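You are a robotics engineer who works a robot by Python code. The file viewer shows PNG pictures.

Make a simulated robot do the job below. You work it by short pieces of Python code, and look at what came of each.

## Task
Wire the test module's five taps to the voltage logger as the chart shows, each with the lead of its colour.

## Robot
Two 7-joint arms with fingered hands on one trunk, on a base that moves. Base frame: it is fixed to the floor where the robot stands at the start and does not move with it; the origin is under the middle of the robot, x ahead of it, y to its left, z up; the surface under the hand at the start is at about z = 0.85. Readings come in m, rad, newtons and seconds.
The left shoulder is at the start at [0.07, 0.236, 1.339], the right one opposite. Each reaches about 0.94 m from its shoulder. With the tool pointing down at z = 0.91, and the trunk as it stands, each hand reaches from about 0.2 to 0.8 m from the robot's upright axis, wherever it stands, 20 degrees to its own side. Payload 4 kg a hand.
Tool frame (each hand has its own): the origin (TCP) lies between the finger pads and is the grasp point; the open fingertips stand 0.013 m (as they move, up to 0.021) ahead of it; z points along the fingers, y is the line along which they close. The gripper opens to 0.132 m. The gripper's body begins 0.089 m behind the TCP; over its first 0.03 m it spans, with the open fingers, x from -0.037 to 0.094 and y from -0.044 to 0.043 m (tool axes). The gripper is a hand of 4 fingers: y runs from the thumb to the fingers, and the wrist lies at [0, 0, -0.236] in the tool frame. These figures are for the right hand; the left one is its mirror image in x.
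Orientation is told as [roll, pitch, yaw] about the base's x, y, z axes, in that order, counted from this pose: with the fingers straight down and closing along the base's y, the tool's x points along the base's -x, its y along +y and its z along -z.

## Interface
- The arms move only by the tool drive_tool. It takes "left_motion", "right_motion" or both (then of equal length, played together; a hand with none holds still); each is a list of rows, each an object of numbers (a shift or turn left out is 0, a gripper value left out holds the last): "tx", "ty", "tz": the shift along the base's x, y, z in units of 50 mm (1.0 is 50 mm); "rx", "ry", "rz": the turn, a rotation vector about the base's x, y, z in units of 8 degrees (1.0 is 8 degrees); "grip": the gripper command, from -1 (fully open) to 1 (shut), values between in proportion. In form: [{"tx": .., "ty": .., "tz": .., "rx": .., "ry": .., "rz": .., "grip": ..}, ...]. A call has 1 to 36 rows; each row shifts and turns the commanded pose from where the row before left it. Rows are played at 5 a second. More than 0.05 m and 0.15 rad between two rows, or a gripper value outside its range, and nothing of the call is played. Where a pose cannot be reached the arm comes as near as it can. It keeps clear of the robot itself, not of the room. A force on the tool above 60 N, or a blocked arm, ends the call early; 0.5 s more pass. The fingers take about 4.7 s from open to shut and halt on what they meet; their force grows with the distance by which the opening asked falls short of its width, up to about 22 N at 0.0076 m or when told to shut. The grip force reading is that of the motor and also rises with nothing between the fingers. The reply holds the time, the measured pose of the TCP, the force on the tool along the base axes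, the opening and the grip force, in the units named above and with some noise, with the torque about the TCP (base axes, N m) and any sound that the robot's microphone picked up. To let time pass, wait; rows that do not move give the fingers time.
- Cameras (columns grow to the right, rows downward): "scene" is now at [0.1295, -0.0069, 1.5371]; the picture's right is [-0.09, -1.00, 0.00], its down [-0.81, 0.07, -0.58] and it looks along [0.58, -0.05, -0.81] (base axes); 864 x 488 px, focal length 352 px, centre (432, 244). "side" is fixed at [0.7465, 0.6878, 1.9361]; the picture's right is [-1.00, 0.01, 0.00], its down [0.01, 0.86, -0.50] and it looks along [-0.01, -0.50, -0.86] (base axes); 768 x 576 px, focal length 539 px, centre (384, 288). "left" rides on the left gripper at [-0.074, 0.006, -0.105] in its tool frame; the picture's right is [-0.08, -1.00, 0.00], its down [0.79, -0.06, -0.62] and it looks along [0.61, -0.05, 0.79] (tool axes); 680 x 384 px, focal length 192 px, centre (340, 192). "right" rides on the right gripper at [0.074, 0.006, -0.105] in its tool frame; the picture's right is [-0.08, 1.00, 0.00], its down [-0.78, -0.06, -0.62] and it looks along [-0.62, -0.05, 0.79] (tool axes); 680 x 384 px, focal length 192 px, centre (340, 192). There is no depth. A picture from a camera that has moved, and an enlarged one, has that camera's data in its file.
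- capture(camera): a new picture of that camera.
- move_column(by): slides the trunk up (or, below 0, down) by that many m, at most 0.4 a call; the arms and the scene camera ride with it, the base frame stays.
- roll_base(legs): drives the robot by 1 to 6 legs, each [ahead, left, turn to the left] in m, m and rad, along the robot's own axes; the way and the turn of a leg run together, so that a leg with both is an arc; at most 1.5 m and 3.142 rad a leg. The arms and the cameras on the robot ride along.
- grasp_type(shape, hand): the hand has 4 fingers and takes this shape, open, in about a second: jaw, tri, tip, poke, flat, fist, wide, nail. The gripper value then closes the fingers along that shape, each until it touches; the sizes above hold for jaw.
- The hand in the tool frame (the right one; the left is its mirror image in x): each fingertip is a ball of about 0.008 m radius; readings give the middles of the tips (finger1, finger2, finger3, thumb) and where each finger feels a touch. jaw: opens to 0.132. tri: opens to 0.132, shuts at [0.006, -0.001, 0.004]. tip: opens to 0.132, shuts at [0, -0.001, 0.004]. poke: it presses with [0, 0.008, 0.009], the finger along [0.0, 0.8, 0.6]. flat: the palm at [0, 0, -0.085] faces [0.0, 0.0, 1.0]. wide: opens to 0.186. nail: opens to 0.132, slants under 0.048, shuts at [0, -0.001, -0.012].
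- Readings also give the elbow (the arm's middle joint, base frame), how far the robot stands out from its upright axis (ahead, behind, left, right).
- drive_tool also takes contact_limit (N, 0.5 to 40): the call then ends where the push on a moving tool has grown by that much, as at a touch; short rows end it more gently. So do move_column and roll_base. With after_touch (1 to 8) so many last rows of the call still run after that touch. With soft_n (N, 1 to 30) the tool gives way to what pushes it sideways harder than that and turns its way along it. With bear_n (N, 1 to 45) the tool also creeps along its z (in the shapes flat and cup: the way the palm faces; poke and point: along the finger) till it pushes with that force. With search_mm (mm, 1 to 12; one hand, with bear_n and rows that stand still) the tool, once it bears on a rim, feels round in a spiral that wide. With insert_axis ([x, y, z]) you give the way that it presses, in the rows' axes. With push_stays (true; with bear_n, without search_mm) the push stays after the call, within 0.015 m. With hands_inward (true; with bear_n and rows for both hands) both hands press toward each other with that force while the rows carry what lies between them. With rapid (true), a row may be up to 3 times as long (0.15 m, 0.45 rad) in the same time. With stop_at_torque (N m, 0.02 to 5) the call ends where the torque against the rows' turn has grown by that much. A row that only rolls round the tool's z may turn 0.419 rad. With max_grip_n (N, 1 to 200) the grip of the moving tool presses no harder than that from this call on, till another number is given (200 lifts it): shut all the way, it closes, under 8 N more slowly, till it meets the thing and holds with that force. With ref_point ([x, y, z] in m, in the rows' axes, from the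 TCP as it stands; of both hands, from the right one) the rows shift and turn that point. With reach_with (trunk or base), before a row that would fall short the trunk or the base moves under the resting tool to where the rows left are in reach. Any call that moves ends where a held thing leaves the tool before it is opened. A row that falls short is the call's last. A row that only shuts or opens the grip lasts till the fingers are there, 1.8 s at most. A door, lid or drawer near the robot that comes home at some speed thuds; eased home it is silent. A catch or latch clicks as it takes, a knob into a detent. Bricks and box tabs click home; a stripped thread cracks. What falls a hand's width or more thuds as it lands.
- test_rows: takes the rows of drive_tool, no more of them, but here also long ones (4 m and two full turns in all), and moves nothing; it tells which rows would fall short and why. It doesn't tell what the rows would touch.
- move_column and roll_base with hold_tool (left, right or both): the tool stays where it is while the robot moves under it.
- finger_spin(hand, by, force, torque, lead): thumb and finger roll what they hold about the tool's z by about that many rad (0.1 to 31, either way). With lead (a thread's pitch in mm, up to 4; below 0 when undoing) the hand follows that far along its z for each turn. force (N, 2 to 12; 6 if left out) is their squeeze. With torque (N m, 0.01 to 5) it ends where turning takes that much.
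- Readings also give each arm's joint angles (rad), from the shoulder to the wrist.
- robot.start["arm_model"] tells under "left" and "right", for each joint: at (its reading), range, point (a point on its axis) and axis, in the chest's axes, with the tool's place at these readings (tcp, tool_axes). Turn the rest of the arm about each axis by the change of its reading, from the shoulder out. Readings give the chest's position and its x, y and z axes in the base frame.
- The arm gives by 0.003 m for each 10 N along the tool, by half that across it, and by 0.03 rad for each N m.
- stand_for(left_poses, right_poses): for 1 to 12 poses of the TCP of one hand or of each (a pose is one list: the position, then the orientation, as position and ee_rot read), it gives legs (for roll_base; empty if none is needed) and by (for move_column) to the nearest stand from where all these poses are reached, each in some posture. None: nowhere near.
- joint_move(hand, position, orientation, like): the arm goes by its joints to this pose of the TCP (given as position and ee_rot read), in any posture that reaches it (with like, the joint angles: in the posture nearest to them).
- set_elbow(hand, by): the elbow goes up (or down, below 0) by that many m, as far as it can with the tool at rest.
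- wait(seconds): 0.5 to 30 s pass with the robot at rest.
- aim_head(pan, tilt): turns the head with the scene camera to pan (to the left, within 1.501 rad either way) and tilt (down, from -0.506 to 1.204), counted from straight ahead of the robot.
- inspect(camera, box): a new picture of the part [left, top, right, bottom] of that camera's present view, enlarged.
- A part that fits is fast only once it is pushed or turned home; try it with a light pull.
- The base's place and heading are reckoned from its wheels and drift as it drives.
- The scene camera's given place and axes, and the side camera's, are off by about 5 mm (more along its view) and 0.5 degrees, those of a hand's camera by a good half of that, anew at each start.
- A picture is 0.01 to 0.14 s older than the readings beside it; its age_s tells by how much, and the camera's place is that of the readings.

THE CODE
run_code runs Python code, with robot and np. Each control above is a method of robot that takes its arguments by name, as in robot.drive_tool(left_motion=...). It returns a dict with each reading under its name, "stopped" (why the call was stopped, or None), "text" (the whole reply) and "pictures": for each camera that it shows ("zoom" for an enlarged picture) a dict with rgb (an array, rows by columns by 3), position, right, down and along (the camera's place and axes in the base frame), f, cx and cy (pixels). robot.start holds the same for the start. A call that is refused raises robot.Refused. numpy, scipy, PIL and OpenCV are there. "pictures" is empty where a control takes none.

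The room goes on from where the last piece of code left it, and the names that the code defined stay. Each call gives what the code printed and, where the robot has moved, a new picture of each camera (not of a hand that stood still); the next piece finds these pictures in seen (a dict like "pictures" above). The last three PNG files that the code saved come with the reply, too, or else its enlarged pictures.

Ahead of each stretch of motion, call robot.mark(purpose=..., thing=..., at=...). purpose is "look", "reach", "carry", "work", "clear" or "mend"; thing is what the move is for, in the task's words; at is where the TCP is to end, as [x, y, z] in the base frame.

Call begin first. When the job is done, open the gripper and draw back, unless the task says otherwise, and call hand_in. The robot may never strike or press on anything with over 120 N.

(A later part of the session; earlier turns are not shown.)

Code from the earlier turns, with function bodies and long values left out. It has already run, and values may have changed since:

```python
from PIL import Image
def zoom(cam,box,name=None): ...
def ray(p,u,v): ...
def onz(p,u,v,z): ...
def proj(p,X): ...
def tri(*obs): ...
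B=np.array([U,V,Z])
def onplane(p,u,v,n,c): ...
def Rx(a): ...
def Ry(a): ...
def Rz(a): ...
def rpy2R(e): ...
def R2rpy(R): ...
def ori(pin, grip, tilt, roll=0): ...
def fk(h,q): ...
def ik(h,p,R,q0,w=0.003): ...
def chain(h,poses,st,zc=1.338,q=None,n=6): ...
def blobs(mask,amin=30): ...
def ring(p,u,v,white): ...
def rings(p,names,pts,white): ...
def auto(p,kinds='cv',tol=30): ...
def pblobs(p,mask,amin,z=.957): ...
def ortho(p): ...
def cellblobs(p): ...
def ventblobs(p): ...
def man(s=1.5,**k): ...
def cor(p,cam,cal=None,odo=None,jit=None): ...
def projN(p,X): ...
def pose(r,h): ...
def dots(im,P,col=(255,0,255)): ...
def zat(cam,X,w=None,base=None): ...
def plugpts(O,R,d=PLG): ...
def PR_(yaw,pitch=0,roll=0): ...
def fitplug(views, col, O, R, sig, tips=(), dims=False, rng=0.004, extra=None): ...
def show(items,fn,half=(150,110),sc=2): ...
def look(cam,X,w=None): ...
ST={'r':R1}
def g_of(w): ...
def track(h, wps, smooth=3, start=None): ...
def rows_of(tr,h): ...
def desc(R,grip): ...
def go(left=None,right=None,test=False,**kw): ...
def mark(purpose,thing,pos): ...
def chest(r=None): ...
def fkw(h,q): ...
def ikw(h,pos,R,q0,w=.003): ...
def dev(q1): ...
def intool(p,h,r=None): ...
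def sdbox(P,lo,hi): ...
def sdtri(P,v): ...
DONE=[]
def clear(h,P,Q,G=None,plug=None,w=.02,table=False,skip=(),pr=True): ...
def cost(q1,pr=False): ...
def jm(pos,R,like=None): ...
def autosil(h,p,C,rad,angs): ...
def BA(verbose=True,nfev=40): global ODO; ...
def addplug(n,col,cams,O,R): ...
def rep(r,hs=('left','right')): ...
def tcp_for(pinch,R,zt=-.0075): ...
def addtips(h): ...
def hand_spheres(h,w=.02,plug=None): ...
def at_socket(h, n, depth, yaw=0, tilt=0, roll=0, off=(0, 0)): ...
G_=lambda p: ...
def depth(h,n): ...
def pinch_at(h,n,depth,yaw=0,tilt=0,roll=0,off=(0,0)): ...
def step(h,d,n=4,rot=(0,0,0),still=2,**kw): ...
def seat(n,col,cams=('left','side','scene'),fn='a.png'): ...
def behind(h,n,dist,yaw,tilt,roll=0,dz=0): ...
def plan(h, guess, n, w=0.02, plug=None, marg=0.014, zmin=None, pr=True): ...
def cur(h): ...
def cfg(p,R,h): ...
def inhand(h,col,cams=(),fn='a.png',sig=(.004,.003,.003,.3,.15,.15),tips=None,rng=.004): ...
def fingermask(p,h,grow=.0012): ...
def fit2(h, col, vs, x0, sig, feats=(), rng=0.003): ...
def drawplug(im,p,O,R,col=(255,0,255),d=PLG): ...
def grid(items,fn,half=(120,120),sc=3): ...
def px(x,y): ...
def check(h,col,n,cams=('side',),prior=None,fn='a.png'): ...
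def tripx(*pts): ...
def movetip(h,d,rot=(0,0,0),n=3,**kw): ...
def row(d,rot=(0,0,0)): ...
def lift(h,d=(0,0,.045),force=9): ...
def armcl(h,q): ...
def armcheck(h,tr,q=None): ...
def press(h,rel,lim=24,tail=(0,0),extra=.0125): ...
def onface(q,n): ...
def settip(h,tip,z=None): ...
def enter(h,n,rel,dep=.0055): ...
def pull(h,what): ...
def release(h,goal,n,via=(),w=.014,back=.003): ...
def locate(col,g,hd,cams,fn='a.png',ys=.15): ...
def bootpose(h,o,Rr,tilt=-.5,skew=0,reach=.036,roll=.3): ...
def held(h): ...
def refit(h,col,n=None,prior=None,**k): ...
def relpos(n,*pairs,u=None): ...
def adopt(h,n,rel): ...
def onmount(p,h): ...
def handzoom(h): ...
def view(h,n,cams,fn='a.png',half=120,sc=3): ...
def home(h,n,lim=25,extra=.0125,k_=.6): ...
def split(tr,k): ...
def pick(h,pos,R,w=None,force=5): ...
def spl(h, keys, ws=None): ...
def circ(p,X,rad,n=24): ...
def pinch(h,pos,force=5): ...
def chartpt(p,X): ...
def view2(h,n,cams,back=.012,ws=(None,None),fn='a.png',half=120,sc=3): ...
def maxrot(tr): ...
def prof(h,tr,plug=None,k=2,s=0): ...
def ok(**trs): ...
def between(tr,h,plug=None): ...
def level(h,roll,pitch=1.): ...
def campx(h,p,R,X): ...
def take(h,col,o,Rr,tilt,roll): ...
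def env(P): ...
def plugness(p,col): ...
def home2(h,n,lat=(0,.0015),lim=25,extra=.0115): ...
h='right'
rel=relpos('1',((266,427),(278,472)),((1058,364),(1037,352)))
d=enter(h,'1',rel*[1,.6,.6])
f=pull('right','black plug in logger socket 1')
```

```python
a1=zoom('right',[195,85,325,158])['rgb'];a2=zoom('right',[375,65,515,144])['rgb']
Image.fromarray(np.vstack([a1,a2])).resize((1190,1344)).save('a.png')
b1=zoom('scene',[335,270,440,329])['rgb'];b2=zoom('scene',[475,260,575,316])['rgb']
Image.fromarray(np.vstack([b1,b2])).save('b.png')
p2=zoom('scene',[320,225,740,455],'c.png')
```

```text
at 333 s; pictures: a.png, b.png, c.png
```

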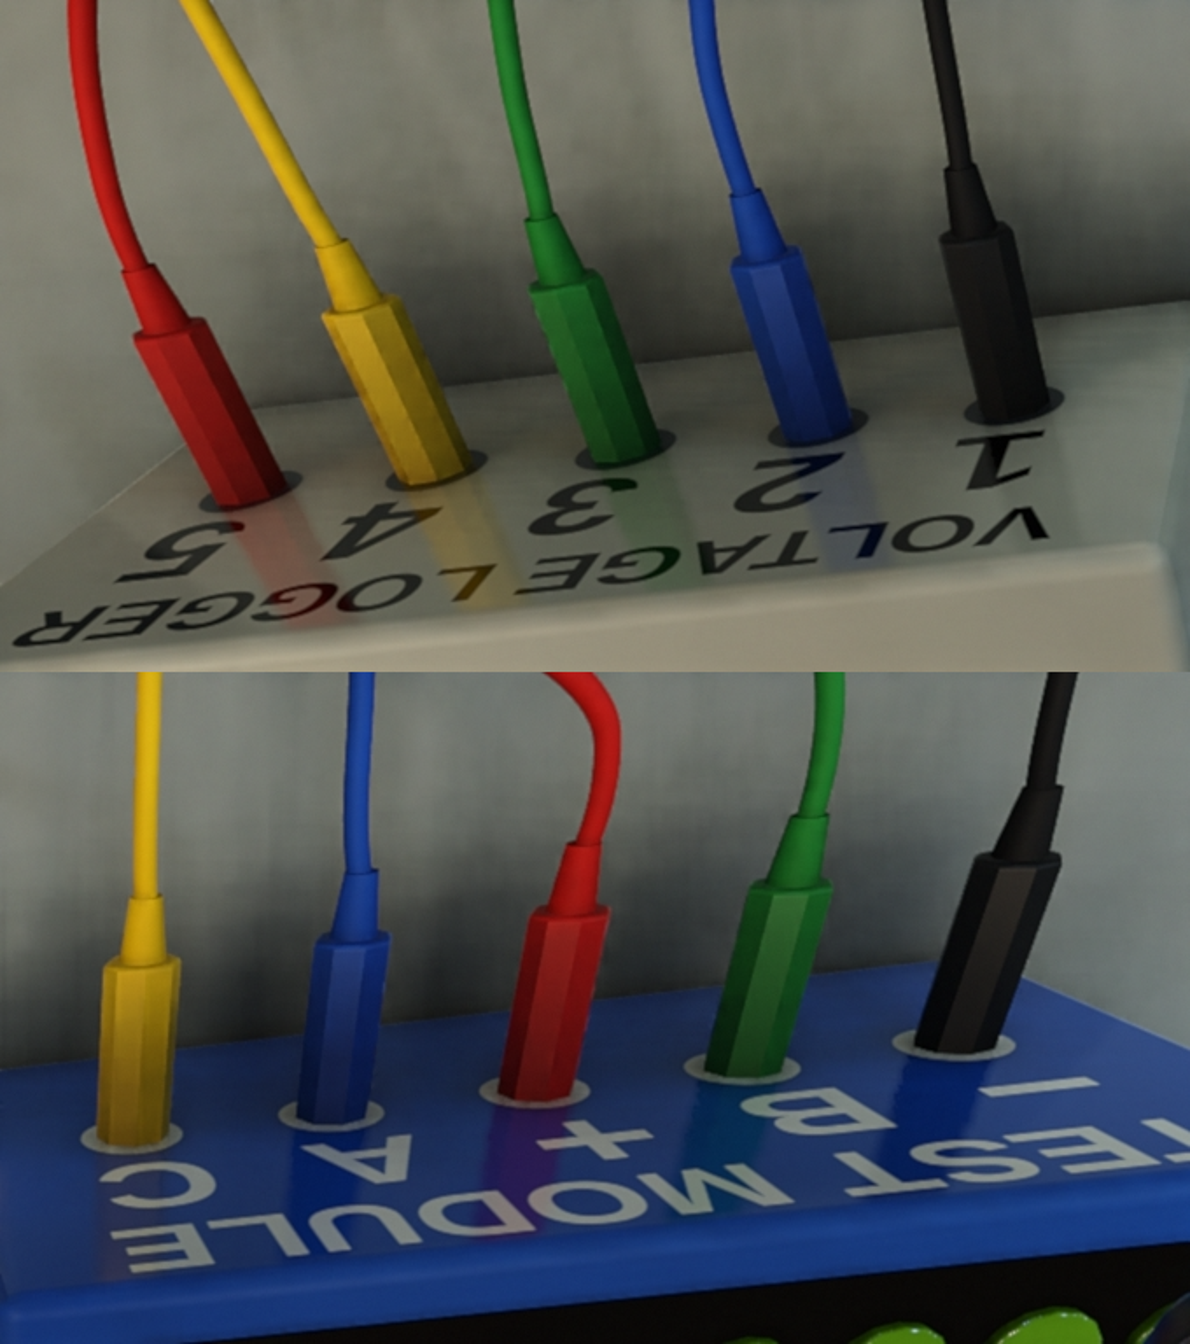

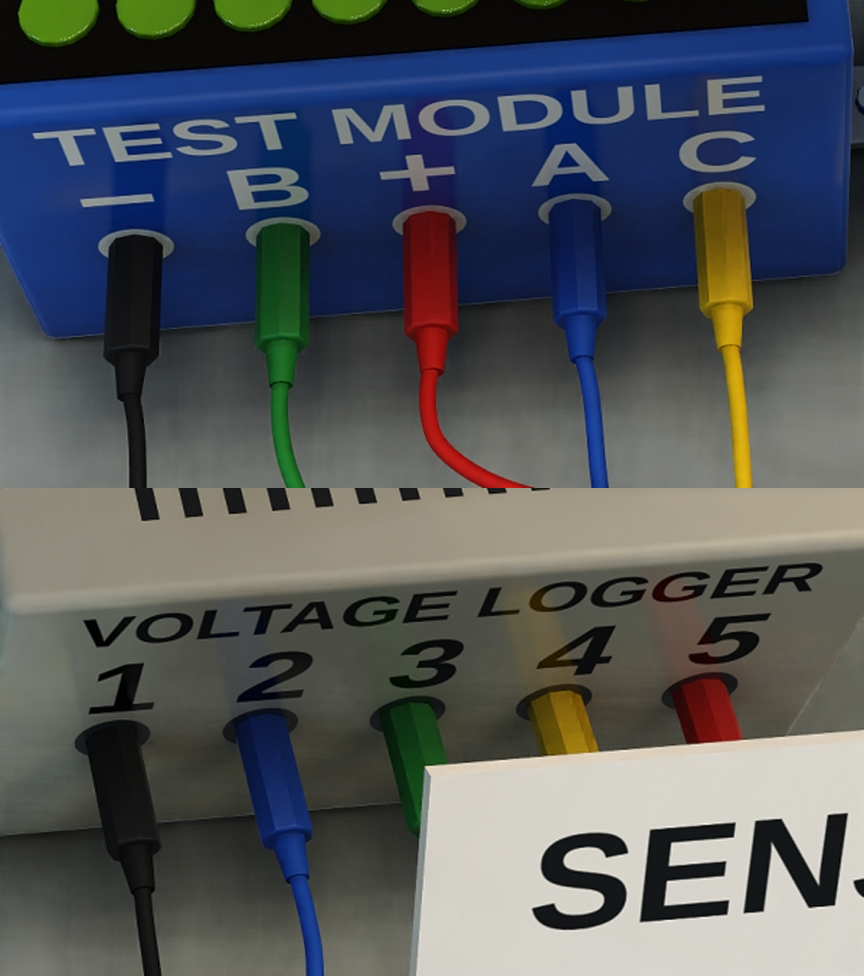

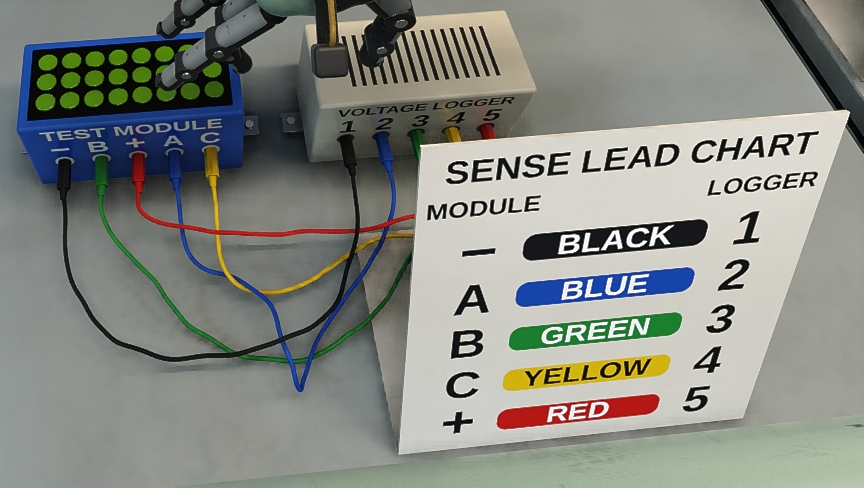

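Request:
hand_in()

```text
Handed in.
```

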